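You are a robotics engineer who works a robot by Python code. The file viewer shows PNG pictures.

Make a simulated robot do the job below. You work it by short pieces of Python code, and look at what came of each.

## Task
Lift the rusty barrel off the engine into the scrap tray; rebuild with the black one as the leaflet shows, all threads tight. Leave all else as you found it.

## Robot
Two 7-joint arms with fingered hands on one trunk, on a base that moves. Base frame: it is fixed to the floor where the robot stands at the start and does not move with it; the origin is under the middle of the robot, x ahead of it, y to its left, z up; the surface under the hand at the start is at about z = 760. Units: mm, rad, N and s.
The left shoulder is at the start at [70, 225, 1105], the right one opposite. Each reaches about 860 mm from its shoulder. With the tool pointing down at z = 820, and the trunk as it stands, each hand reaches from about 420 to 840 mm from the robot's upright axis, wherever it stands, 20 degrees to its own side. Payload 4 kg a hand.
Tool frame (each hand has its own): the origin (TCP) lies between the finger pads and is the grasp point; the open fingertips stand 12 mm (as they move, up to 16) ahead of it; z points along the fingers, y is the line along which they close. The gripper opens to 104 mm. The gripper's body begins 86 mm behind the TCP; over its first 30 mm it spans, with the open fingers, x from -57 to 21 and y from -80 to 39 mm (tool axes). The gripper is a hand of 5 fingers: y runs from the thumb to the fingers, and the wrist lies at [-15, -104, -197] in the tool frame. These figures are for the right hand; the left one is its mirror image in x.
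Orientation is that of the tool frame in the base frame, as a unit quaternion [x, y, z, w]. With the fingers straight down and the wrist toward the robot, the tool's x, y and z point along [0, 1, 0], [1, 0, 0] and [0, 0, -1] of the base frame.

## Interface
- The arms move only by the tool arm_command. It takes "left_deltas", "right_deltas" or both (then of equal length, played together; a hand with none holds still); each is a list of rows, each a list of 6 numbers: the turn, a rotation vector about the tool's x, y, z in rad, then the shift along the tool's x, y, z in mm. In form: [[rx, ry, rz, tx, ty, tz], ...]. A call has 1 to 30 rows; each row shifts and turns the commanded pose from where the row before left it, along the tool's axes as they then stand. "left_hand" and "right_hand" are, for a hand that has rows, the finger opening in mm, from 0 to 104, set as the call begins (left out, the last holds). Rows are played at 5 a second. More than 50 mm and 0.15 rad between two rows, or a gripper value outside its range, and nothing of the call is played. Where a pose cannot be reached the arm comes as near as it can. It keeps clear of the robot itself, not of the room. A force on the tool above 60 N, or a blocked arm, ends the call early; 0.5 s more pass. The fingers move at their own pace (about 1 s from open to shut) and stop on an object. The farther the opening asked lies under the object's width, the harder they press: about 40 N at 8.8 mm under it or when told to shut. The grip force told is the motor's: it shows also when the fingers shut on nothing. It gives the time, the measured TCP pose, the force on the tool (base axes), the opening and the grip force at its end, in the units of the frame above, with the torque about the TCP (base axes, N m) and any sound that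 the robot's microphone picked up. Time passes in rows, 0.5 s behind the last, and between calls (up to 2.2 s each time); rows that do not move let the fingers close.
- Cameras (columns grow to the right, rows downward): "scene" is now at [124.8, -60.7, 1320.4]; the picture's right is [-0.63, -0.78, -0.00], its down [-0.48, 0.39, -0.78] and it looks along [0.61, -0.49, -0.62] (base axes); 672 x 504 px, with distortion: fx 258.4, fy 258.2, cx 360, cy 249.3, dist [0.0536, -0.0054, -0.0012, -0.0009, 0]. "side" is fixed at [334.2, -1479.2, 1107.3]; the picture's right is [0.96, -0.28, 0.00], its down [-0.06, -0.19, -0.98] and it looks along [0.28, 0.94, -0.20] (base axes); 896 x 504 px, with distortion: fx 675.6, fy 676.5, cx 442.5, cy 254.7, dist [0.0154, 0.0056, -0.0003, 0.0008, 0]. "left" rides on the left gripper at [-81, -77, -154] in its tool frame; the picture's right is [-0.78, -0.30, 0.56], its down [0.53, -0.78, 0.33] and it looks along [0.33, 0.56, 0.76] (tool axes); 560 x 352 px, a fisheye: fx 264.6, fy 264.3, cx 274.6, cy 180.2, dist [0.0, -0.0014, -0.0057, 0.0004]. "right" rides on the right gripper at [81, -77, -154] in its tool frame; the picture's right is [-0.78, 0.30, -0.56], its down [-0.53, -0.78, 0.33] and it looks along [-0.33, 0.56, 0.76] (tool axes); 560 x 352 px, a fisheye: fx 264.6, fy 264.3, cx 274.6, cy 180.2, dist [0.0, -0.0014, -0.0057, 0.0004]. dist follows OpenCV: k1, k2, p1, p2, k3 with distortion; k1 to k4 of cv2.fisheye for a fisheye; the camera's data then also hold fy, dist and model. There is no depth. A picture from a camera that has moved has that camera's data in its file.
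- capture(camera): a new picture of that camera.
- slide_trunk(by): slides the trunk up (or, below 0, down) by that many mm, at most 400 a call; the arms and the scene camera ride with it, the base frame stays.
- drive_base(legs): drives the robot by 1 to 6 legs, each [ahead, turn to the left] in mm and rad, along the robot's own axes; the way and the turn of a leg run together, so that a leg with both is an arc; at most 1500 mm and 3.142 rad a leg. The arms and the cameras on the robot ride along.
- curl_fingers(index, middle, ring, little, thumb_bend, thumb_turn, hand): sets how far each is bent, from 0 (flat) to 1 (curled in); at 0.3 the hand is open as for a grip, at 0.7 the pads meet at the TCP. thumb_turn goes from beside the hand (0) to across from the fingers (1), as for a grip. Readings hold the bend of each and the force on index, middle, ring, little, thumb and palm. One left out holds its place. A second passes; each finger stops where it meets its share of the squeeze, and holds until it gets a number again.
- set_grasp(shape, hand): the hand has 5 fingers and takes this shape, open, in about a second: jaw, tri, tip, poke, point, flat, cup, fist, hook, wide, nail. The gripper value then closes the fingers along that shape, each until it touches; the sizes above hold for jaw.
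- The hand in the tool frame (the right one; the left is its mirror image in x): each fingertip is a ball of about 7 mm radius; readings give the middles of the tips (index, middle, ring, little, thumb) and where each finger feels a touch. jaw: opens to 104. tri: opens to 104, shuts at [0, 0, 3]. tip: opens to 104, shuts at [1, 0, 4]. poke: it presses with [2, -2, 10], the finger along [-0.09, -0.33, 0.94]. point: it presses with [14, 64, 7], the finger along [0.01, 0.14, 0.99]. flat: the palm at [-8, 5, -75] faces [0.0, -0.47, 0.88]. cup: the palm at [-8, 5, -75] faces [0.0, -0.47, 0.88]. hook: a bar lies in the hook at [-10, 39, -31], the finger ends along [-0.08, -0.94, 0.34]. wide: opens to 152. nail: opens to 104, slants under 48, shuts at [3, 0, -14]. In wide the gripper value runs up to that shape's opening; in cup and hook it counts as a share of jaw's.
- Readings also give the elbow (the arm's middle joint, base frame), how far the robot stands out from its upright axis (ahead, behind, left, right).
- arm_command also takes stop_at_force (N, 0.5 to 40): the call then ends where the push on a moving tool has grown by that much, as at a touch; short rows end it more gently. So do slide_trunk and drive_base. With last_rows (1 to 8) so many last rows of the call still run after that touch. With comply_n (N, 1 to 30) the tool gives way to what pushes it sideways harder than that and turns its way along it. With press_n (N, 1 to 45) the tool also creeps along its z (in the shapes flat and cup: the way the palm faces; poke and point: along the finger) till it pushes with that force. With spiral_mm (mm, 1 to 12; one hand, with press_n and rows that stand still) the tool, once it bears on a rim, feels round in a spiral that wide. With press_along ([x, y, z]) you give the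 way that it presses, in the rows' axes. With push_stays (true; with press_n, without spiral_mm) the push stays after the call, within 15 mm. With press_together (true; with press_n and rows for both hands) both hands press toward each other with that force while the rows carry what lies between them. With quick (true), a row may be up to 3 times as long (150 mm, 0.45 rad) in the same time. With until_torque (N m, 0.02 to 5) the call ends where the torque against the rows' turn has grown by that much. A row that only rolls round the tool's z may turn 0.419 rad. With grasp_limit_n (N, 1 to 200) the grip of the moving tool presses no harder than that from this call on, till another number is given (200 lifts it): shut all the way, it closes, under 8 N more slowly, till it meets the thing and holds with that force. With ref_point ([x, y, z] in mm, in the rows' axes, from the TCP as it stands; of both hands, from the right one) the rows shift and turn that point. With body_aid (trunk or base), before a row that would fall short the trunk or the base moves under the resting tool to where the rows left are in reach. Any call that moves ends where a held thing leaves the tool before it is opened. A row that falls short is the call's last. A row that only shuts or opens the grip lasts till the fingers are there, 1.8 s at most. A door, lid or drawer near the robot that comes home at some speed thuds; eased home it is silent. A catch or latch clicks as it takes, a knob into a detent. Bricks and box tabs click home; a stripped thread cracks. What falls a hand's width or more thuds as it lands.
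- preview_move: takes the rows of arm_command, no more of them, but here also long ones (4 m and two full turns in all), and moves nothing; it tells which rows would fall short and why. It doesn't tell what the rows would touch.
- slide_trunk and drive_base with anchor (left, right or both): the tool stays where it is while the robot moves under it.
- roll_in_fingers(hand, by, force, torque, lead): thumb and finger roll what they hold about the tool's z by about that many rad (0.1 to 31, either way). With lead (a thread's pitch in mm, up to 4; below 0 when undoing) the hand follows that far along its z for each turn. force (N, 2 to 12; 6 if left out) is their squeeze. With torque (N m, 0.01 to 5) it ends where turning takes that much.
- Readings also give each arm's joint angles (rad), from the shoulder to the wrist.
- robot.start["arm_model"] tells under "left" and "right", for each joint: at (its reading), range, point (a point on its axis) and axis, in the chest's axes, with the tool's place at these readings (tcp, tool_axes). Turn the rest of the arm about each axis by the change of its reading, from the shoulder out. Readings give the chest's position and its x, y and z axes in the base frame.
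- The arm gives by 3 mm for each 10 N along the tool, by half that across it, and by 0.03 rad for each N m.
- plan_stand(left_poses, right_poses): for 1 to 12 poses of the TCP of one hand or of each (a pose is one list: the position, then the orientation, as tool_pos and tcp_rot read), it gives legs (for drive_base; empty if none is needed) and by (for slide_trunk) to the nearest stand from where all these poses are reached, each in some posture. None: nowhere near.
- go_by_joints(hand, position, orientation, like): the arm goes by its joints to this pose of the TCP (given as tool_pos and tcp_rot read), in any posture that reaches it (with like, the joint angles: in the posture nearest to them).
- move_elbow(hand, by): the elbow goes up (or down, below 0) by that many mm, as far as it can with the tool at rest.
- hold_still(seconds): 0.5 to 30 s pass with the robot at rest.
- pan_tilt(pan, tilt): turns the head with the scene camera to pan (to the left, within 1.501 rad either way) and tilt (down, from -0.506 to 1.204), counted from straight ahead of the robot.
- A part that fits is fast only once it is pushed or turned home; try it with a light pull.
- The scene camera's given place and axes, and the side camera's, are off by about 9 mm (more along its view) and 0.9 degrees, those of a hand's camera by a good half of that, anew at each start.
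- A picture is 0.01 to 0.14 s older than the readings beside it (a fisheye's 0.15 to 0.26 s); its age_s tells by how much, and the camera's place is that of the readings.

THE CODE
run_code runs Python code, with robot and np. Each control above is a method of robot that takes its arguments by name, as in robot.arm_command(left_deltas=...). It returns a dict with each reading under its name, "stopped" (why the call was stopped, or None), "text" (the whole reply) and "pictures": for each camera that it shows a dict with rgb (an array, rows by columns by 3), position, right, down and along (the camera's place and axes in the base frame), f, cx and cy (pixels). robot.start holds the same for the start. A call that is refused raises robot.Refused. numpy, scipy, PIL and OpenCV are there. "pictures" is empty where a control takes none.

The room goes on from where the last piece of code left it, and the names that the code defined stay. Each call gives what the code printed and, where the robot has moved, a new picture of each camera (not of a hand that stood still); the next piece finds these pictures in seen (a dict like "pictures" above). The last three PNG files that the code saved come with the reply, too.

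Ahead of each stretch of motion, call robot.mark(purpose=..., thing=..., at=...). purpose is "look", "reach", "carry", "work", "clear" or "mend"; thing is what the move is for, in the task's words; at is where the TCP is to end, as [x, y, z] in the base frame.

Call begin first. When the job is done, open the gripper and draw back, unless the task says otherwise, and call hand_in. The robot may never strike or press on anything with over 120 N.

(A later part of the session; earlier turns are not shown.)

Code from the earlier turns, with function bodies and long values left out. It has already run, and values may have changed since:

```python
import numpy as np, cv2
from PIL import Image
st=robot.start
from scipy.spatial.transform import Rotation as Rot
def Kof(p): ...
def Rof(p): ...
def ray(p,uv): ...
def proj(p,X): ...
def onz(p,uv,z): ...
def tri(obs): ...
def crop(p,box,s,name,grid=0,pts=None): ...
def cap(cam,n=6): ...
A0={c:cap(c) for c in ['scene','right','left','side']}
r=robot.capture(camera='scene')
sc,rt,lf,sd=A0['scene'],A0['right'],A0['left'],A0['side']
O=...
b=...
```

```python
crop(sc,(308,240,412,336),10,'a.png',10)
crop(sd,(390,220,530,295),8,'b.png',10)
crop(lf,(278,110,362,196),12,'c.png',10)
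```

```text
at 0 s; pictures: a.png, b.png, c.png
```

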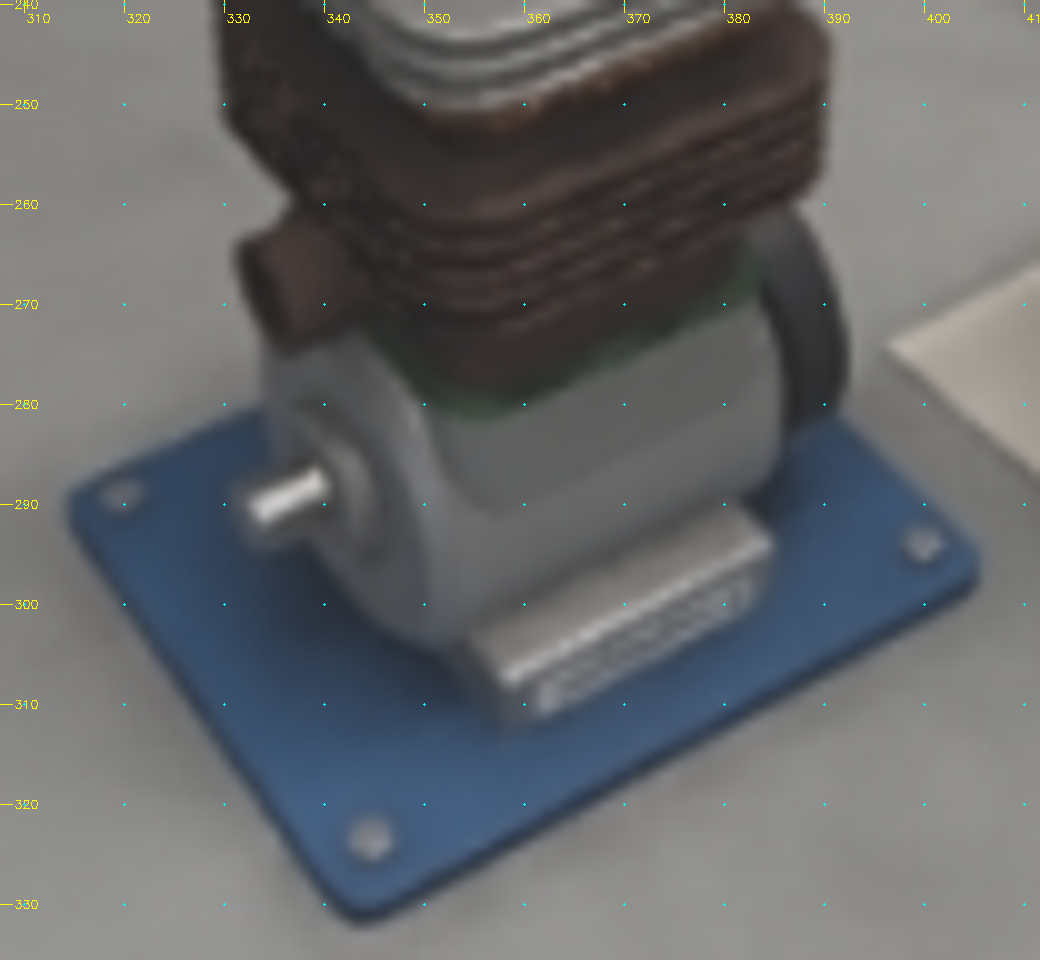

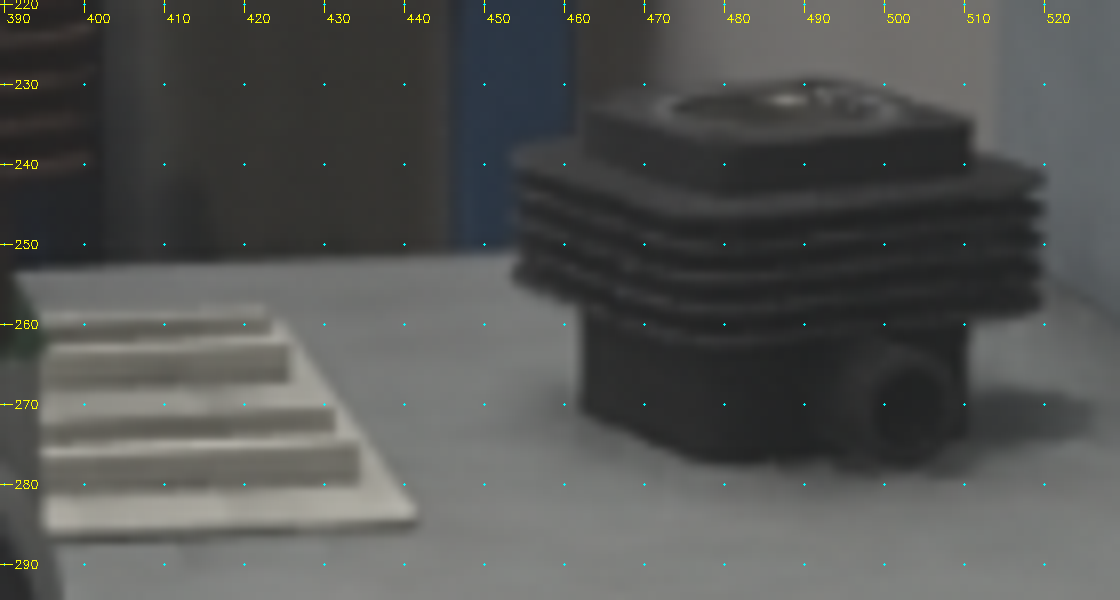

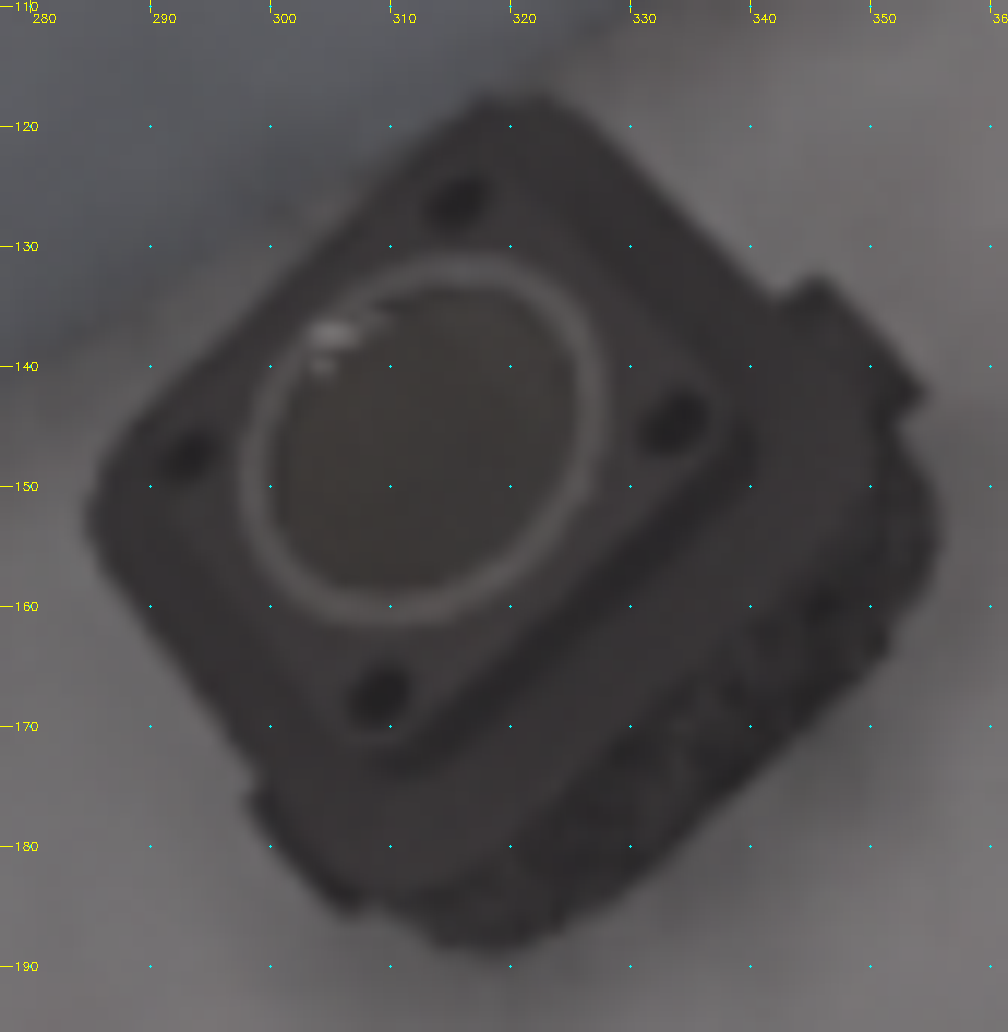

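```python
def pose(r,h): return np.array(r[h+'_tool_pos'],float),Rot.from_quat(r[h+'_tcp_rot']).as_matrix()
def tips(r,h):
    p,R=pose(r,h); return p+np.array(r[h+'_fingertips'])@R.T
T0=np.vstack([tips(st,'left'),tips(st,'right')])
def multi(lst,name):
    ims=[]
    for i,a in enumerate(lst):
        crop(a[0],a[1],a[2],'/tmp/_t.png',*a[3:]); ims.append(np.array(Image.open('/tmp/_t.png')))
    H=max(i.shape[0] for i in ims)
    Image.fromarray(np.hstack([np.pad(i,((0,H-i.shape[0]),(0,6),(0,0))) for i in ims])).save(name)
multi([(rt,(265,135,335,205),8,10,proj(rt,T0[5:])),(rt,(215,280,285,350),8,10,proj(rt,T0[5:]))],'a.png')
multi([(lf,(215,130,285,200),8,10,proj(lf,T0[:5])),(lf,(265,265,335,335),8,10,proj(lf,T0[:5]))],'b.png')
multi([(sd,(165,80,295,150),6,10,proj(sd,T0)),(sd,(335,70,425,125),6,10,proj(sd,T0))],'c.png')
print(proj(rt,T0[5:]),proj(lf,T0[:5]),proj(sc,T0),proj(sd,T0))
```

```text
[[287.18 161.04]
 [301.9  172.61]
 [319.4  182.58]
 [346.75 185.73]
 [244.99 303.28]] [[260.54 166.02]
 [245.67 176.09]
 [228.46 184.7 ]
 [201.39 189.67]
 [303.24 307.04]] [[172.99 180.85]
 [161.22 183.68]
 [147.59 183.89]
 [129.29 175.4 ]
 [185.75 208.03]
 [446.46 196.11]
 [451.6  193.99]
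 [457.5  189.87]
 [464.99 178.9 ]
 [507.46 219.25]] [[405.85 105.34]
 [404.8  106.05]
 [403.13 104.22]
 [400.07  95.12]
 [349.46 104.86]
 [273.16 130.58]
 [274.07 131.74]
 [274.49 129.58]
 [273.28 115.14]
 [184.56 130.63]]
at 0 s; pictures: b.png, _t.png, c.png
```

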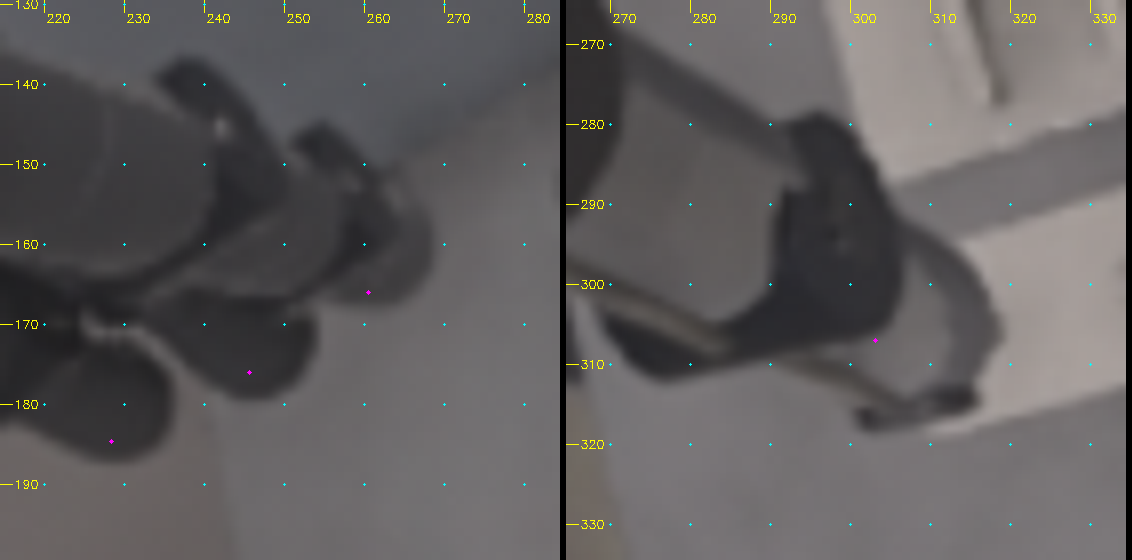

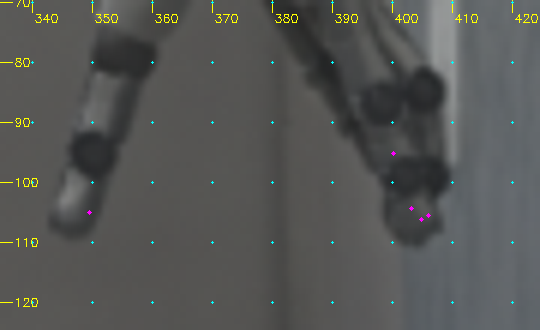

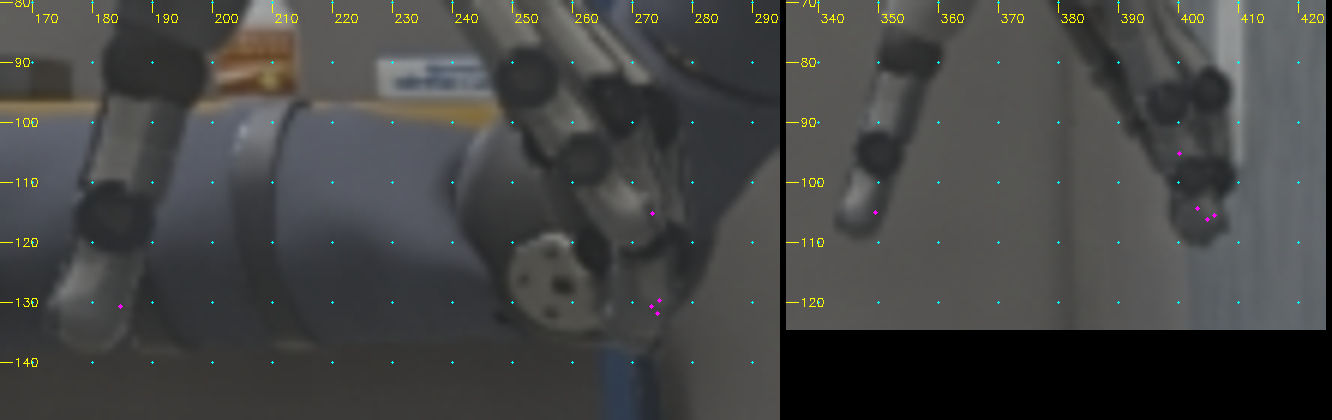

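```python
def cropim(p,box,s,grid=0,pts=None,gain=1.0,lines=None):
    rgb=p['rgb'] if isinstance(p,dict) else p
    if gain!=1: rgb=np.clip(255*(rgb/255.)**(1/gain),0,255).astype(np.uint8)
    box=[int(b) for b in box]
    im=np.array(Image.fromarray(rgb).crop(box).resize(((box[2]-box[0])*s,(box[3]-box[1])*s),Image.BICUBIC)).copy()
    f=lambda u,v:(int(round((u-box[0]+.5)*s-.5)),int(round((v-box[1]+.5)*s-.5)))
    if grid:
        for u in range(-(-box[0]//grid)*grid,box[2],grid):
            x=f(u,0)[0];cv2.line(im,(x,0),(x,12),(255,255,0),1);cv2.putText(im,str(u),(x+2,22),0,.4,(255,255,0),1)
            for v in range(-(-box[1]//grid)*grid,box[3],grid): cv2.circle(im,f(u,v),1,(0,255,255),-1)
        for v in range(-(-box[1]//grid)*grid,box[3],grid):
            y=f(0,v)[1];cv2.line(im,(0,y),(12,y),(255,255,0),1);cv2.putText(im,str(v),(14,y+4),0,.4,(255,255,0),1)
    if pts is not None:
        for u,v in np.array(pts).reshape(-1,2):
            if abs(u)<5000 and abs(v)<5000: cv2.circle(im,f(u,v),2,(255,0,255),-1)
    if lines is not None:
        for L in lines:
            cv2.polylines(im,[np.array([f(u,v) for u,v in L],np.int32)],False,(0,255,0),1,cv2.LINE_AA)
    return im
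def save(ims,name):
    if not isinstance(ims,list): ims=[ims]
    H=max(i.shape[0] for i in ims)
    Image.fromarray(np.hstack([np.pad(i,((0,H-i.shape[0]),(0,6),(0,0))) for i in ims])).save(name)
save([cropim(rt,(265,135,335,205),8,10,proj(rt,T0[5:]),1.5),cropim(rt,(215,280,285,350),8,10,proj(rt,T0[5:]),1.5)],'a.png')
save([cropim(sc,(115,160,200,230),8,10,proj(sc,T0),1.5),cropim(sc,(432,170,522,240),8,10,proj(sc,T0),1.5)],'b.png')
```

```text
at 0 s; pictures: a.png, b.png
```

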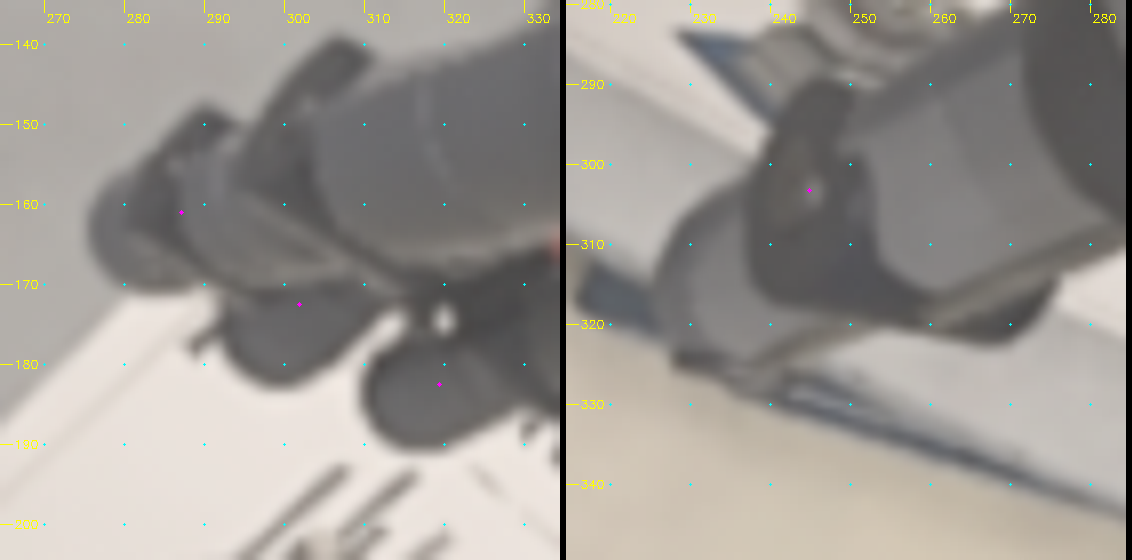

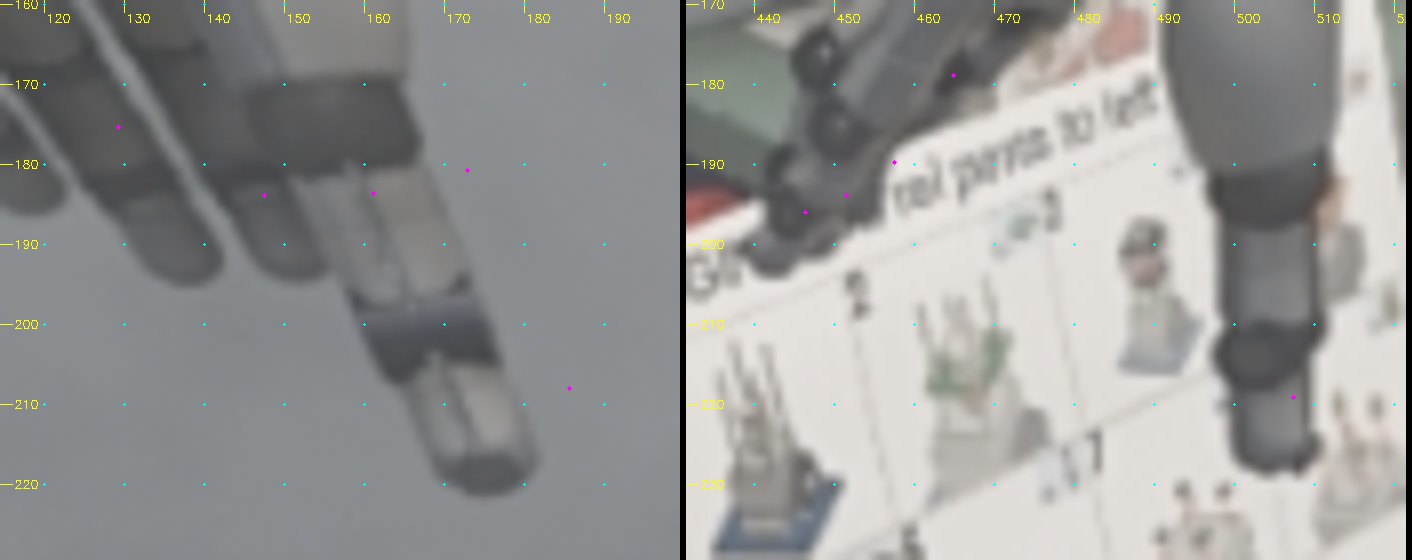

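```python
from scipy.optimize import least_squares
from scipy.sparse import lil_matrix
VIEWS={}   # name -> (cam, picture)
OBS=[]     # (view, point name, uv, sigma)
KNOWN={}   # name -> (xyz, sigma3)
CORR={c:np.zeros(6) for c in ['scene','side','left','right']}
def fix(p,cam,c=None,e=None):
    c=CORR[cam] if c is None else c
    R=Rof(p); q=dict(p)
    q['position']=np.array(p['position'],float)+R.T@c[:3]
    R2=Rot.from_rotvec(c[3:]).as_matrix().T@R
    if e is not None:
        q['position']=q['position']+e[:3]; R2=R2@Rot.from_rotvec(e[3:]).as_matrix().T
    q['right'],q['down'],q['along']=R2
    return q
def addv(name,cam,p,d,s=0.6):
    VIEWS[name]=(cam,p)
    for k,uv in d.items(): OBS.append((name,k,np.array(uv[:2],float),uv[2] if len(uv)>2 else s))
addv('sc0','scene',sc,dict(NL=(354.7,225.2),FL=(339.3,212.2),NR=(379.7,216.3),FR=(363.3,204,1),tip=(359,199.5),sock=(262.8,335.5),
  sNL=(344.7,323.4),sFL=(319.7,289),sNR=(399.9,293.9),mFR=(253,292.3),mNR=(267,323),mFL=(143.7,335.3),mNL=(144.5,381.3),kFR=(272,328.5,1),kNR=(278.3,344),kNL=(141,415),kFL=(141,392),
  hNL=(186,271),hNR=(212,258.7),hFR=(201,249.2),hFL=(176,260.3),lTL=(417.5,204.3),lBL=(445.5,315),lBR=(532,256.5),lb=(396.2,274.2),
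  L1=(151.5,189.7,1),L2=(137.5,190.3,1),L3=(118,181.5,1),L4=(175.3,215,1),R0=(442.5,200.8,1),R4=(504.7,224,1)))
addv('rt0','right',rt,dict(NL=(196.2,50.7),FL=(225,32.5),NR=(238,85.3),FR=(262,62.7),tip=(245,36.5),sock=(88,64),
  sNL=(120.4,139.2),sNR=(192.6,198.5),sFR=(228.3,150,1),mFR=(146.3,40),mNR=(108,64.5),mNL=(54,17.7),kFR=(102,70),kNR=(86.2,83),kNL=(31.5,30),kFL=(46.3,20.3),
  lBL=(186,268),lBR=(339,343.5,1),lb=(230.6,187),R0=(283.5,163.3,1),R1=(299.7,175,1),R2=(317,183.3,1),R4=(237,314,2)))
addv('lf0','left',lf,dict(sock=(413.5,271),sNL=(513.5,262.7),sFL=(484,194),mFR=(390.7,186.2),mNR=(415.2,244.3),mFL=(289.3,234),kFR=(421.8,254.3),kNR=(430.2,277.7),
  hNL=(309.1,167.5),hNR=(333.5,144.8),hFR=(315.5,126.2),hFL=(293.2,147.4),L0=(260.7,160,1),L1=(246,171.7,1),L2=(228.3,179.3,1),L4=(306.5,304,2)))
addv('sd0','side',sd,dict(NL=(339,165,1),FL=(379.3,165.3,1),NR=(341,168.3,1),FR=(383.2,168.3),tip=(360.5,144.2),sFR=(413,332.7),mFR=(441.7,283),lTL=(340.5,175.5),lb=(375,353.3,1),
  L4=(346.3,105.3,1),L1=(403,106.5,1),R4=(179.5,131,1),R1=(270,132,1)))
for i in range(5):
    KNOWN['L%d'%i]=(T0[i],np.ones(3)*1.0); KNOWN['R%d'%i]=(T0[5+i],np.ones(3)*1.0)
LEVEL=[(['NL','FL','NR','FR'],.3),(['sNL','sFL','sNR','sFR'],.3),(['mFR','mNR','mFL','mNL','kFR','kNR','kNL','kFL'],.7),(['hNL','hNR','hFR','hFL'],.3)]
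PTS={}; VERR={}
def BA(verbose=True,vs=(0.5,0.002)):
    names=sorted({o[1] for o in OBS}); cams=list(CORR); vn=list(VIEWS)
    for n in names:
        if n not in PTS:
            ob=[(fix(VIEWS[o[0]][1],VIEWS[o[0]][0]),o[2]) for o in OBS if o[1]==n]
            PTS[n]=KNOWN[n][0].copy() if n in KNOWN else (tri(ob)[0] if len(ob)>1 else onz(ob[0][0],ob[0][1],800))
    nc,nv=len(cams),len(vn); ni={n:i for i,n in enumerate(names)}
    x0=np.r_[np.concatenate([CORR[c] for c in cams]),np.concatenate([VERR.get(v,np.zeros(6)) for v in vn]),np.concatenate([PTS[n] for n in names])]
    byv={v:[o for o in OBS if o[0]==v] for v in vn}
    def un(x): return dict(zip(cams,x[:6*nc].reshape(-1,6))),dict(zip(vn,x[6*nc:6*(nc+nv)].reshape(-1,6))),x[6*(nc+nv):].reshape(-1,3)
    def res(x):
        C,E,X=un(x); r=[]
        for v in vn:
            cam,p=VIEWS[v]; ob=byv[v]
            if not ob: continue
            uv=proj(fix(p,cam,C[cam],E[v]),X[[ni[o[1]] for o in ob]]).reshape(-1,2)
            r.append(((uv-np.array([o[2] for o in ob]))/np.array([o[3] for o in ob])[:,None]).ravel())
        for c in cams:
            k=1 if c in('scene','side') else .55
            r.append(C[c]/(k*np.array([5,5,8,.01,.01,.01])))
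        for v in vn: r.append(E[v]/np.array([vs[0]]*3+[vs[1]]*3))
        for n,(xyz,s) in KNOWN.items():
            if n in ni: r.append((X[ni[n]]-xyz)/s)
        for g,s in LEVEL:
            g=[n for n in g if n in ni]
            if len(g)>1: z=X[[ni[n] for n in g],2]; r.append((z-z.mean())/s)
        r.append(((X-np.array([PTS[n] for n in names]))/500).ravel())
        return np.concatenate(r)
    sol=least_squares(res,x0,x_scale='jac',loss='soft_l1',f_scale=2)
    C,E,X=un(sol.x); CORR.update(C); VERR.update(E); PTS.update(dict(zip(names,X)))
    cov=np.linalg.pinv(sol.jac.T@sol.jac); sg=np.sqrt(np.diag(cov))[6*(nc+nv):].reshape(-1,3)
    if verbose:
        for c in cams: print(c,C[c][:3],np.degrees(C[c][3:]))
        for n in names:
            if n not in KNOWN: print(n,X[ni[n]],sg[ni[n]])
        for o in OBS:
            e=proj(V(o[0]),PTS[o[1]])-o[2]
            if np.linalg.norm(e)>2*o[3]: print('  res',o[0],o[1],e)
        print('cost',sol.cost,len(OBS))
def V(v): return fix(VIEWS[v][1],VIEWS[v][0],None,VERR.get(v))
BA()
```

```text
scene [ 3.58 -3.09  8.18] [0.87 0.46 0.47]
side [ 3.05 -2.87  3.93] [-0.04  0.1  -0.18]
left [-0.96  2.78  1.86] [-0.34  0.12  0.24]
right [ 3.49 -2.03  8.71] [-0.09 -0.09  0.12]
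FL [ 556.79 -361.29 1026.35] [1.38 1.06 0.99]
FR [ 550.22 -427.48 1026.36] [1.27 1.09 0.98]
NL [ 491.35 -353.93 1026.39] [1.19 1.   0.99]
NR [ 484.4  -419.68 1026.33] [1.18 0.97 0.99]
hFL [883.72 -34.52 848.28] [4.14 1.9  3.52]
hFR [895.67 -99.46 848.28] [4.18 1.75 3.52]
hNL [817.9  -45.3  848.28] [3.47 1.72 3.51]
hNR [ 829.64 -111.03  848.28] [3.5  1.58 3.51]
kFL [601.99 106.63 763.74] [2.25 2.03 2.17]
kFR [ 573.76 -149.55  763.97] [1.72 1.42 2.14]
kNL [553.17 111.36 763.65] [2.11 2.02 2.17]
kNR [ 525.63 -144.55  763.49] [1.62 1.32 2.12]
lBL [ 322.39 -520.68  761.24] [1.83 2.09 4.43]
lBR [ 288.78 -947.94  758.35] [ 3.42 15.67 11.75]
lTL [ 469.1  -527.7  1025.23] [1.2  2.21 1.19]
lb [ 513.39 -533.07  762.27] [1.79 1.66 2.2 ]
mFL [752.52  86.11 763.81] [2.51 2.08 2.17]
mFR [ 724.21 -161.91  764.03] [1.92 1.48 2.04]
mNL [622.61  98.75 763.65] [2.33 2.03 2.17]
mNR [ 596.59 -147.71  763.83] [1.74 1.35 2.13]
sFL [ 601.54 -310.26  774.02] [1.84 1.56 1.91]
sFR [ 581.34 -489.84  773.99] [1.88 2.31 1.89]
sNL [ 462.41 -294.4   774.02] [1.49 1.23 1.9 ]
sNR [ 442.29 -472.83  774.01] [1.68 1.46 1.91]
sock [ 552.47 -123.35  785.16] [1.72 1.3  2.55]
tip [ 521.37 -390.25 1062.29] [1.17 0.99 1.02]
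cost 15.946417492909488 83
at 0 s; pictures: none, as the robot has not moved
```

```python
from matplotlib.path import Path
BL,BR,TL=PTS['lBL'].copy(),PTS['lBR'].copy(),PTS['lTL'].copy()
BR[2]=BL[2]
eu=(BR-BL)/np.linalg.norm(BR-BL); ev=TL-BL; Hh=np.linalg.norm(ev); ev/=Hh; Ww=np.linalg.norm(BR-BL)
print(Ww,Hh,eu@ev)
def LP(a,b): return BL+eu*Ww*a+ev*Hh*b
RD=np.array([[0,1,0],[1,0,0],[0,0,-1.]]).T
def Rz(a): return Rot.from_euler('z',a,degrees=True).as_matrix()
def Ry(a): return Rot.from_euler('y',a,degrees=True).as_matrix()
def Rx(a): return Rot.from_euler('x',a,degrees=True).as_matrix()
MOUNT={}
for h,v in(('right','rt0'),('left','lf0')):
    p0,R0=pose(st,h); q=VIEWS[v][1]
    MOUNT[h]=(R0.T@(q['position']-p0),Rof(q)@R0)
print(MOUNT)
def simcam(h,p,R):
    q=dict(VIEWS['rt0' if h=='right' else 'lf0'][1]); q['position']=p+R@MOUNT[h][0]
    q['right'],q['down'],q['along']=MOUNT[h][1]@R.T
    return fix(q,h)
mask=Path([(268,160),(305,131),(350,118),(400,131),(470,196),(560,230),(560,352),(220,352),(218,312),(276,266),(300,230),(310,196)])
keys=np.array([LP(a,b) for a in(0.02,.25,.5,.75,.98) for b in(0.05,.33,.6,.96)])
imp=np.array([LP(.6,.27),LP(.75,.15),LP(.7,.93),LP(.88,.45)])
p0,R0=pose(st,'right'); out=[]
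rng=np.random.default_rng(0)
for i in range(30000):
    p=np.array([rng.uniform(130,360),rng.uniform(-850,-480),rng.uniform(930,1150)]); yaw=rng.uniform(-80,10); pit=rng.uniform(-30,5)
    if (p-BL)@np.cross(eu,ev)<110 : continue
    R=Rz(yaw)@Ry(pit)@RD; c=simcam('right',p,R); uv=proj(c,keys)
    if uv[:,0].min()<8 or uv[:,0].max()>550 or uv[:,1].min()<3 or uv[:,1].max()>348 or mask.contains_points(uv).any() or np.hypot(*(uv-[274,180]).T).max()>275: continue
    a=proj(c,imp); m=min(np.linalg.norm(proj(c,imp+eu)-a,axis=1).min(),np.linalg.norm(proj(c,imp+ev)-a,axis=1).min())
    out.append((np.linalg.norm(p-p0)+200*Rot.from_matrix(R0.T@R).magnitude(),m,p,yaw,pit))
out.sort(key=lambda t:t[0]); b=0
for o in out:
    if o[1]>b+.01: b=o[1]; print(round(o[0]),round(o[1],2),o[2],round(o[3]),round(o[4]))
```

```text
Traceback (most recent call last):
  File "code10", line 2, in <module>
    from matplotlib.path import Path
ModuleNotFoundError: No module named 'matplotlib'
at 0 s; pictures: none, as the robot has not moved
```

```python
BL,BR,TL=PTS['lBL'].copy(),PTS['lBR'].copy(),PTS['lTL'].copy()
BR[2]=BL[2]
eu=(BR-BL)/np.linalg.norm(BR-BL); ev=TL-BL; Hh=np.linalg.norm(ev); ev/=Hh; Ww=np.linalg.norm(BR-BL)
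print(Ww,Hh,eu@ev)
def LP(a,b): return BL+eu*Ww*a+ev*Hh*b
RD=np.array([[0,1,0],[1,0,0],[0,0,-1.]]).T
def Rz(a): return Rot.from_euler('z',a,degrees=True).as_matrix()
def Ry(a): return Rot.from_euler('y',a,degrees=True).as_matrix()
def Rx(a): return Rot.from_euler('x',a,degrees=True).as_matrix()
MOUNT={}
for h,v in(('right','rt0'),('left','lf0')):
    p0,R0=pose(st,h); q=VIEWS[v][1]
    MOUNT[h]=(R0.T@(q['position']-p0),Rof(q)@R0)
print(MOUNT)
def simcam(h,p,R):
    q=dict(VIEWS['rt0' if h=='right' else 'lf0'][1]); q['position']=p+R@MOUNT[h][0]
    q['right'],q['down'],q['along']=MOUNT[h][1]@R.T
    return fix(q,h)
mask=np.zeros((352,560),np.uint8); cv2.fillPoly(mask,[np.array([(268,160),(305,131),(350,118),(400,131),(470,196),(560,230),(560,352),(220,352),(218,312),(276,266),(300,230),(310,196)])],1)
keys=np.array([LP(a,b) for a in(0.02,.25,.5,.75,.98) for b in(0.05,.33,.6,.96)])
imp=np.array([LP(.6,.27),LP(.75,.15),LP(.7,.93),LP(.88,.45)])
p0,R0=pose(st,'right'); out=[]
rng=np.random.default_rng(0)
for i in range(40000):
    p=np.array([rng.uniform(130,360),rng.uniform(-850,-480),rng.uniform(930,1150)]); yaw=rng.uniform(-80,10); pit=rng.uniform(-30,5)
    if (p-BL)@np.cross(eu,ev)<110 : continue
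    R=Rz(yaw)@Ry(pit)@RD; c=simcam('right',p,R); uv=proj(c,keys)
    if uv[:,0].min()<8 or uv[:,0].max()>550 or uv[:,1].min()<3 or uv[:,1].max()>348 or mask[uv[:,1].astype(int),uv[:,0].astype(int)].any() or np.hypot(*(uv-[274,180]).T).max()>275: continue
    a=proj(c,imp); m=min(np.linalg.norm(proj(c,imp+eu)-a,axis=1).min(),np.linalg.norm(proj(c,imp+ev)-a,axis=1).min())
    out.append((np.linalg.norm(p-p0)+200*Rot.from_matrix(R0.T@R).magnitude(),m,p,yaw,pit))
out.sort(key=lambda t:t[0]); b=0
for o in out:
    if o[1]>b+.01: b=o[1]; print(round(o[0]),round(o[1],2),o[2],round(o[3]),round(o[4]))
```

```text
428.5782628674839 302.1048083958759 -0.014926142997741101
{'right': (array([  79.1,  -77.9, -152.1]), array([[-0.78,  0.3 , -0.56],
       [-0.53, -0.78,  0.33],
       [-0.33,  0.56,  0.76]])), 'left': (array([ -81.92,  -76.28, -153.29]), array([[-0.78, -0.3 ,  0.56],
       [ 0.54, -0.78,  0.33],
       [ 0.33,  0.56,  0.76]]))}
266 0.23 [ 309.57 -486.08 1087.35] -72 -13
271 0.24 [ 315.36 -524.67 1114.03] -62 -21
288 0.26 [ 316.49 -498.54 1065.64] -75 4
294 0.28 [ 296.45 -512.45 1123.37] -70 4
308 0.3 [ 283.23 -540.98 1111.81] -69 3
326 0.32 [ 306.47 -609.69 1125.63] -55 -14
339 0.36 [ 250.75 -647.33 1093.13] -45 -16
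346 0.37 [ 258.7  -666.47 1124.9 ] -43 -10
360 0.39 [ 237.94 -685.77 1122.36] -39 -13
372 0.41 [ 189.32 -698.07 1125.11] -31 -16
385 0.46 [ 220.04 -726.   1056.03] -32 -16
399 0.48 [ 215.01 -747.45 1053.97] -29 -17
439 0.51 [ 176.94 -800.38 1057.5 ] -19 -19
446 0.53 [ 164.85 -787.2  1042.83] -18 -25
481 0.55 [ 160.71 -826.9  1045.94] -12 -28
at 0 s; pictures: none, as the robot has not moved
```

```python
def rect(p,s=2.5,box=(0,1,0,1),BLx=None):
    a=np.linspace(box[0],box[1],int(Ww*s*(box[1]-box[0]))); b=np.linspace(box[3],box[2],int(Hh*s*(box[3]-box[2])))
    A,B=np.meshgrid(a,b); X=BL+A[...,None]*eu*Ww+B[...,None]*ev*Hh
    uv=proj(p,X.reshape(-1,3)).reshape(A.shape+(2,)).astype(np.float32)
    return cv2.remap(p['rgb'],uv[...,0],uv[...,1],cv2.INTER_CUBIC)
save(rect(V('sc0')),'a.png'); save(rect(V('rt0')),'b.png'); save(rect(V('sd0'),box=(-.2,1.2,0,1)),'c.png')
```

```text
at 0 s; pictures: a.png, b.png, c.png
```

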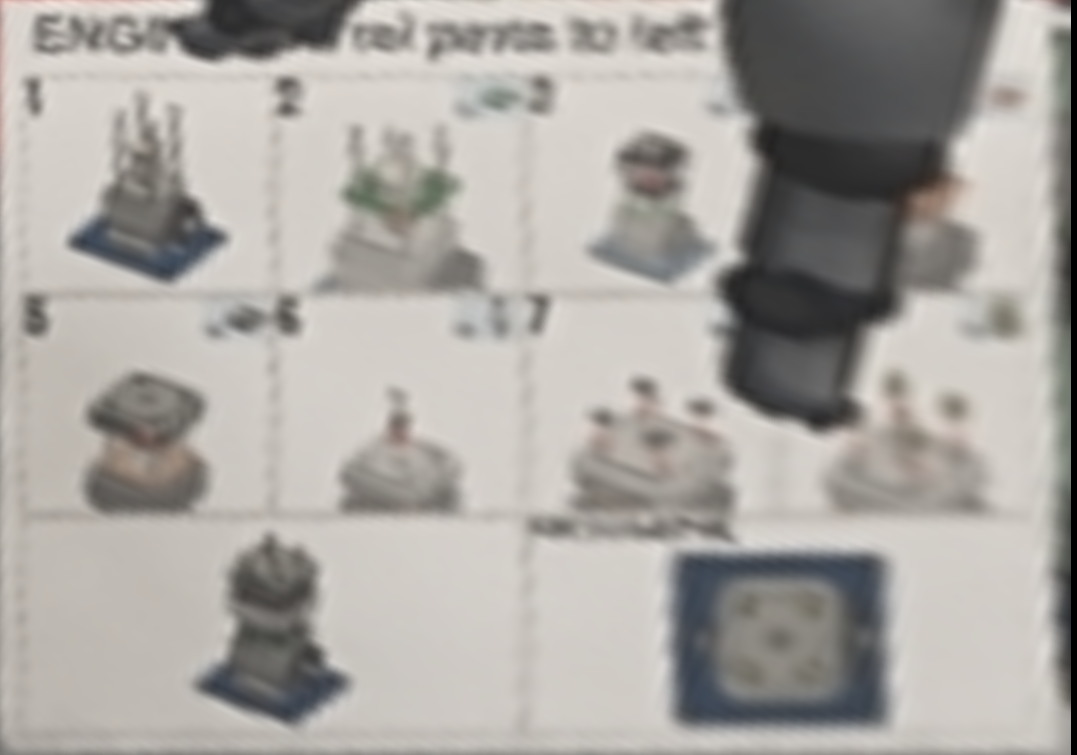

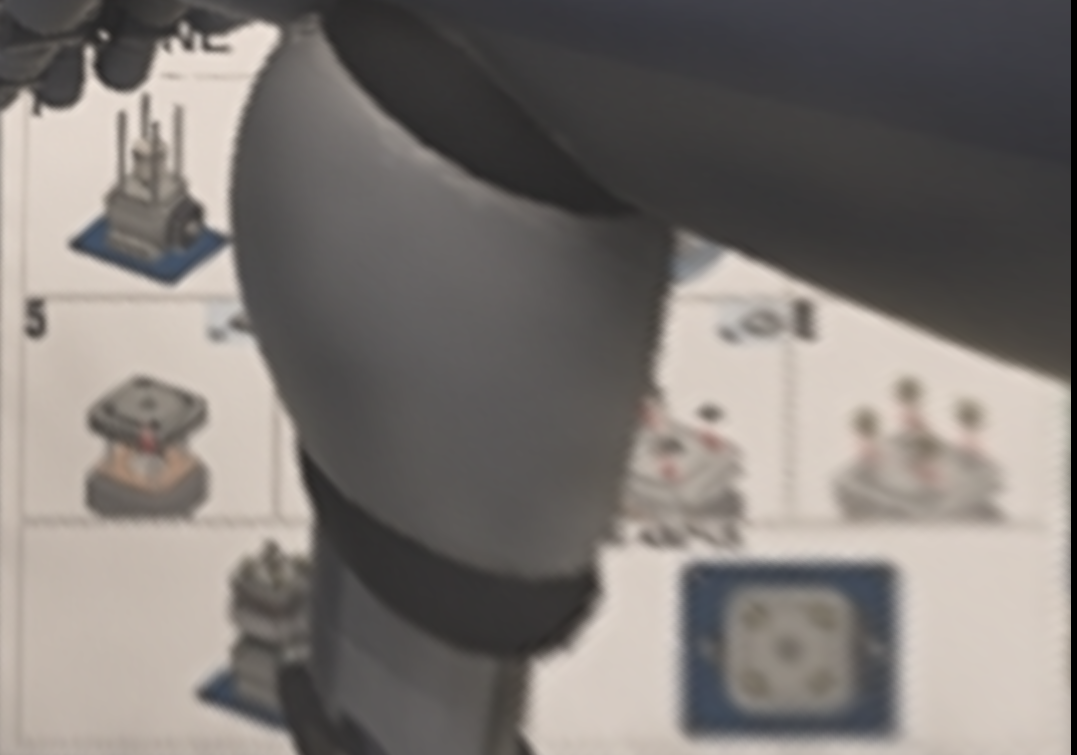

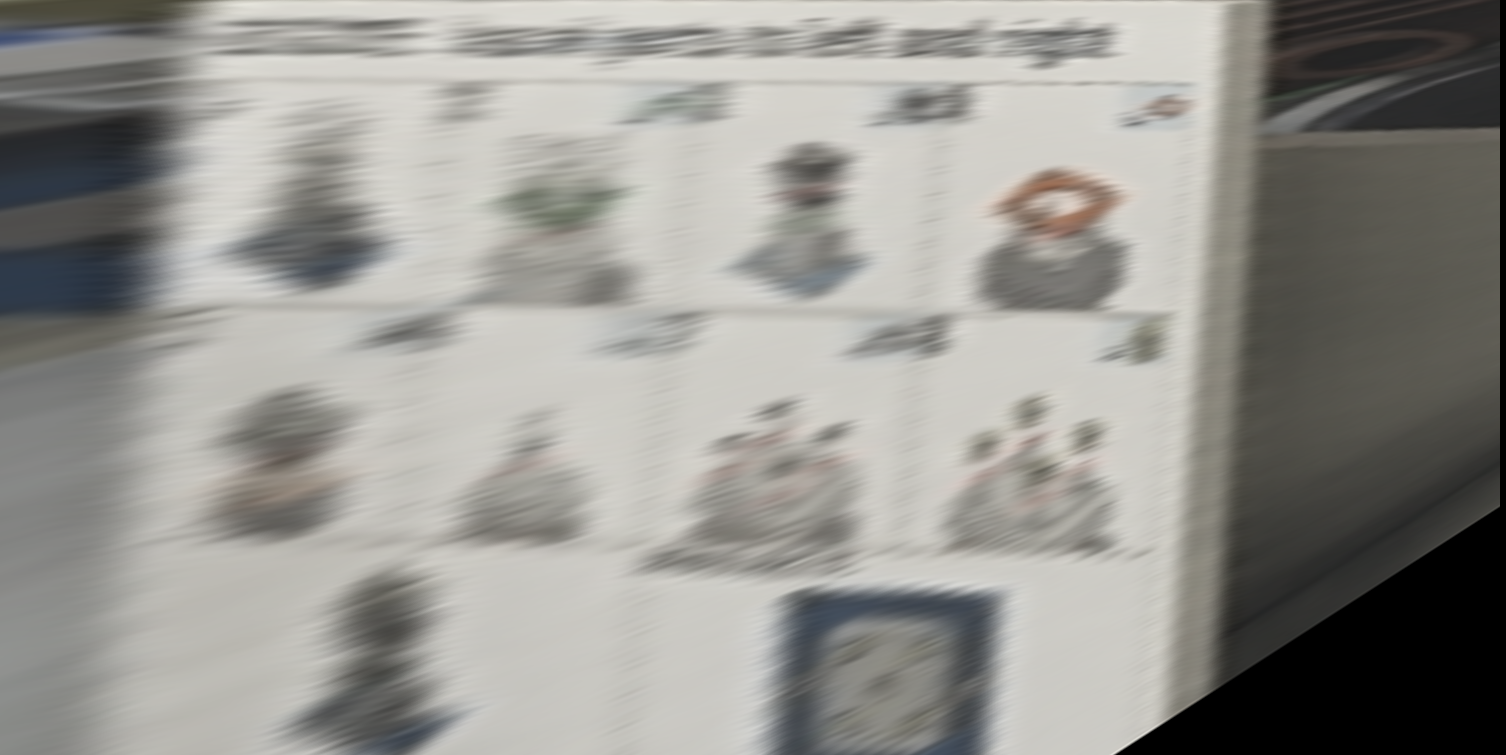

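```python
sc_,sd_,rt_,lf_=V('sc0'),V('sd0'),V('rt0'),V('lf0')
print('front',[onz(sc_,uv,760) for uv in [(215,497),(345,407),(553,262)]],[onz(sd_,uv,760) for uv in [(262,255),(160,500)]])
print('wall',[onz(sc_,uv,760) for uv in [(97,288),(270,236),(413,190)]],[onz(sd_,uv,760) for uv in [(530,257),(800,455)]])
X,e=tri([(sc_,(392.5,208.5)),(sd_,(449,373))]);print('tray corner',X,e)
for uv in [(448,373),(612,363),(717,458),(497,476)]: print('tray',onz(sd_,uv,X[2]))
print('floor corner',onz(sd_,(605,393),763),onz(sd_,(466,401),763))
AM=st['arm_model']
def fk(h,q,chest=(np.array([0,0,1105.]),np.eye(3))):
    m=AM[h]; R=np.eye(3); t=np.zeros(3); pts=[]; axs=[]
    for i in range(7):
        p=R@np.array(m['point'][i])+t; a=R@np.array(m['axis'][i]); a/=np.linalg.norm(a); pts.append(p); axs.append(a)
        Q=Rot.from_rotvec(a*(q[i]-m['at'][i])).as_matrix(); R=Q@R; t=Q@(t-p)+p
    c,C=chest
    return c+C@(R@np.array(m['tcp'])+t),C@R@np.array(m['tool_axes']).T,c+np.array(pts)@C.T,np.array(axs)@C.T
def ik(h,p,R,q0,chest,w=0.0,it=60):
    lo,hi=np.array(AM[h]['range']).T; lo=lo+.02; hi=hi-.02; q=np.clip(np.array(q0,float),lo,hi)
    for _ in range(it):
        P_,R_,pts,axs=fk(h,q,chest)
        e=np.r_[(p-P_)/300,Rot.from_matrix(R@R_.T).as_rotvec()]
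        if np.linalg.norm(e)<1e-4: break
        J=np.vstack([np.cross(axs,P_-pts).T/300,axs.T]); act=np.ones(7,bool)
        for k in range(4):
            Ja=J*act; dq=Ja.T@np.linalg.solve(Ja@Ja.T+1e-3*np.eye(6),e)
            bad=((q<=lo)&(dq<0))|((q>=hi)&(dq>0))
            if not bad.any(): break
            act&=~bad
        dq*=min(1,.3/max(abs(dq).max(),1e-9)); q=np.clip(q+dq,lo,hi)
    P_,R_,pts,axs=fk(h,q,chest)
    return q,np.linalg.norm(p-P_),Rot.from_matrix(R@R_.T).magnitude(),pts
print(fk('right',st['right_joint angles'])[:3])
def Q(R): return list(Rot.from_matrix(R).as_quat())
YE=-6.3
E0=np.mean([PTS[k] for k in('NL','FL','NR','FR')],0); B0=np.mean([PTS[k] for k in('hNL','hFL','hNR','hFR')],0); print(E0,B0)
lp=[[*E0[:2],1015,*Q(Rz(YE)@RD)],[*E0[:2],1120,*Q(Rz(YE)@RD)],[*B0[:2],830,*Q(Rz(10)@RD)],[575,80,780,*Q(Rz(YE)@RD)],[670,-95,800,*Q(Rz(YE)@RD)]]
rp=[[*E0[:2],950,*Q(Rz(YE)@RD)],[*E0[:2],1120,*Q(Rz(YE)@RD)],[660,-840,835,*Q(Rz(-20)@RD)]]
r=robot.plan_stand(left_poses=lp,right_poses=rp); print(r)
```

```text
front [array([347.2 ,  40.95, 760.  ]), array([ 316.23, -184.9 ,  760.  ]), array([ 234.21, -966.41,  760.  ])] [array([373.95, 256.79, 760.  ]), array([ 249.46, -858.76,  760.  ])]
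wall [array([1025.01,  161.79,  760.  ]), array([ 965.91, -321.57,  760.  ]), array([  890.57, -1042.39,   760.  ])] [array([1018.49,   53.85,  760.  ]), array([ 884.66, -952.16,  760.  ])]
tray corner [ 628.93 -674.26  828.81] [array([ 9.6, 16.9]), array([ 32.6, -40.8])]
tray [ 544.81 -799.21  828.81]
tray [ 736.14 -821.1   828.81]
tray [  706.3  -1041.05   828.81]
tray [  519.07 -1018.18   828.81]
floor corner [ 765.86 -759.62  763.  ] [ 587.89 -734.84  763.  ]
(array([ 317.45, -489.11, 1087.19]), array([[-0.,  1., -0.],
       [ 1.,  0., -0.],
       [-0., -0., -1.]]), array([[  69.8 , -154.7 , 1105.1 ],
       [  69.8 , -224.7 , 1105.1 ],
       [  65.3 , -318.29, 1073.08],
       [  64.89, -542.58, 1014.31],
       [ 115.03, -543.49, 1102.2 ],
       [ 213.09, -504.02, 1284.57],
       [ 246.16, -504.04, 1240.64]]))
[ 520.69 -390.6  1026.35] [856.73 -72.58 848.28]
{'stopped': None, 'text': 'legs: [[0.0, -1.107], [335.4, 0.0], [0.0, 1.107]]\nby: 0.0', 'legs': [[0.0, -1.107], [335.4, 0.0], [0.0, 1.107]], 'by': 0.0, 'pictures': {}}
at 0 s; pictures: scene, side
```

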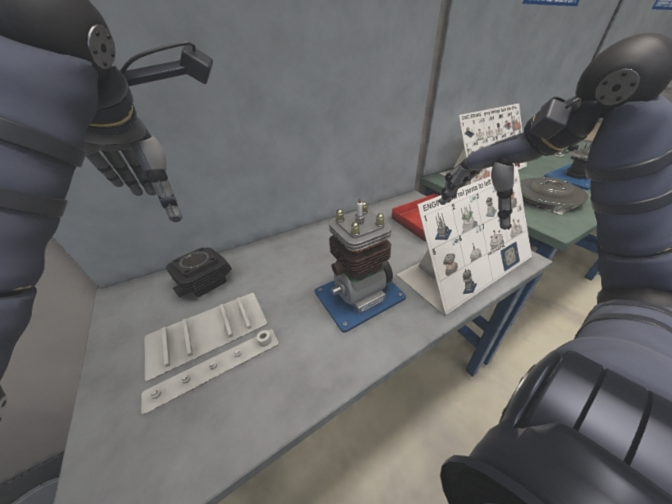

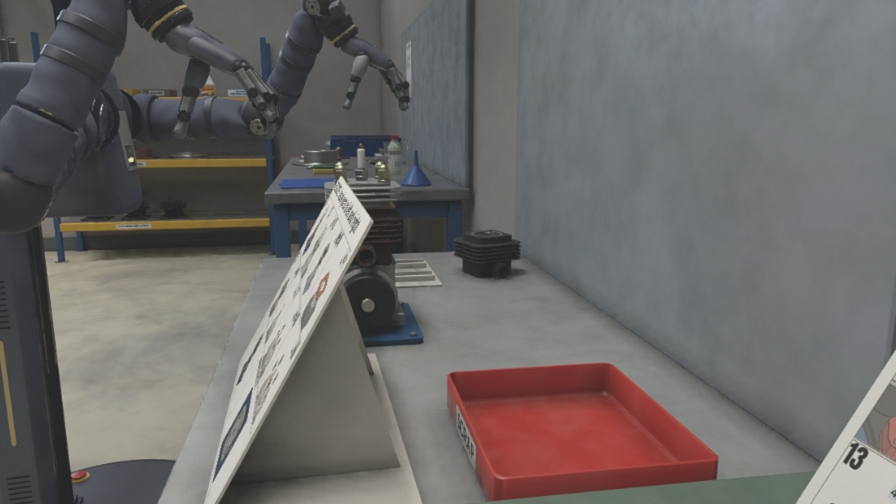

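```python
X,e=tri([(sc_,(392.5,208.5)),(sd_,(612,364))]);print('tray corner',X,e)
TR=[onz(sd_,uv,X[2]) for uv in [(448,373),(612,363),(717,458),(497,476)]]; print(np.array(TR),np.mean(TR,0))
def ony(p,uv,y):
    d=ray(p,uv); return p['position']+d*(y-p['position'][1])/d[1]
print('torso front',ony(sd_,(141,200),-100),'bottom',ony(sd_,(100,215),-130),'column',ony(sd_,(55,400),-50),'base',ony(sd_,(168,480),0))
RE=Rz(YE)
def W(u,v,z): return np.r_[(RE@[u,v,0])[:2]+E0[:2],z]
def UV(X): return np.r_[(RE.T@np.r_[X[:2]-E0[:2],0])[:2],X[2]]
print([UV(np.array(x)) for x in TR],UV(B0))
def best(h,p,R,chest,n=10):
    lo,hi=np.array(AM[h]['range']).T; s=1 if h=='right' else -1; b=(-1,None,None)
    seeds=[[a,bb,s*c,1.5,s*d,-1.3,0] for a,bb,c,d in [(0.3,.5,.6,.6),(.3,1.,1.,1.2),(.8,.2,.3,.3),(.5,1.3,1.3,1.4),(1.,.6,1.,.8)]]
    for q0 in seeds:
        q,ep,er,pts=ik(h,p,R,q0,chest,it=30)
        if ep<2 and er<.01:
            m=min((q-lo).min(),(hi-q).min())
            if m>b[0]: b=(m,q,pts)
    return b
def chest_of(u,v,hd,tz): return (W(u,v,1105+tz),Rz(YE+hd))
KL=[(W(-33,33,1015),0),(W(33,-33,1015),0),(W(0,0,1130),0),(W(0,490,775),0),(W(0,325,775),0),(W(115,310,795),0),(np.r_[B0[:2],820],16)]
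KR=[(W(0,0,940),0),(W(0,0,1130),0),(W(185,-430,830),-20),(W(185,-430,1130),-20)]
for u,v,hd,tz in [(-450,60,0,100),(-400,60,0,100),(-400,60,0,200),(-400,120,0,150),(-370,50,6,150),(-420,100,-10,150),(-420,140,-20,150),(-400,200,-30,150)]:
    ch=chest_of(u,v,hd,tz)
    print((u,v,hd,tz),np.array([best('left',p,Rz(YE+y)@RD,ch)[0] for p,y in KL]),np.array([best('right',p,Rz(YE+y)@RD,ch)[0] for p,y in KR]))
print(UV(np.array([0,0,0.])))
```

```text
tray corner [ 767.66 -768.83  804.69] [array([-0. , -0.1]), array([-0.2,  0.3])]
[[  562.56  -741.05   804.69]
 [  770.34  -764.81   804.69]
 [  737.93 -1003.68   804.69]
 [  534.6   -978.84   804.69]] [ 651.36 -872.09  804.69]
torso front [ 152.83 -100.    949.14] bottom [  86.48 -130.    927.44] column [-41.58 -50.   551.01] base [145.19   0.   318.74]
[array([  80.07, -343.74,  804.69]), array([ 289.2 , -344.56,  804.69]), array([ 283.2 , -585.54,  804.69]), array([  78.38, -583.17,  804.69])] [299.11 352.97 848.28]
(-450, 60, 0, 100) [-1.   -1.   -1.    0.68  0.46  0.79  0.63] [0.09 0.1  0.87 0.39]
(-400, 60, 0, 100) [-1.   -1.   -1.    0.56  0.32  0.61  0.72] [0.03 0.09 0.8  0.43]
(-400, 60, 0, 200) [ 0.13  0.03 -1.    0.84  0.62  0.86  0.68] [0.29 0.04 0.84 0.5 ]
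(-400, 120, 0, 150) [-1.    0.02 -1.    0.57  0.44  0.72  0.59] [0.11 0.06 0.98 0.51]
(-370, 50, 6, 150) [ 0.02 -1.   -1.    0.68  0.45  0.71  0.63] [0.07 0.02 0.84 0.49]
(-420, 100, -10, 150) [-1.    0.02 -1.    0.6   0.41  0.66  0.85] [0.27 0.07 0.84 0.53]
(-420, 140, -20, 150) [-1.    0.02 -1.    0.5   0.33  0.55  0.85] [0.3  0.08 0.09 0.68]
(-400, 200, -30, 150) [-1.   -1.   -1.    0.36  0.25  0.42  0.76] [ 0.37  0.16 -1.   -1.  ]
[-560.41  331.1     0.  ]
at 0 s; pictures: none, as the robot has not moved
```

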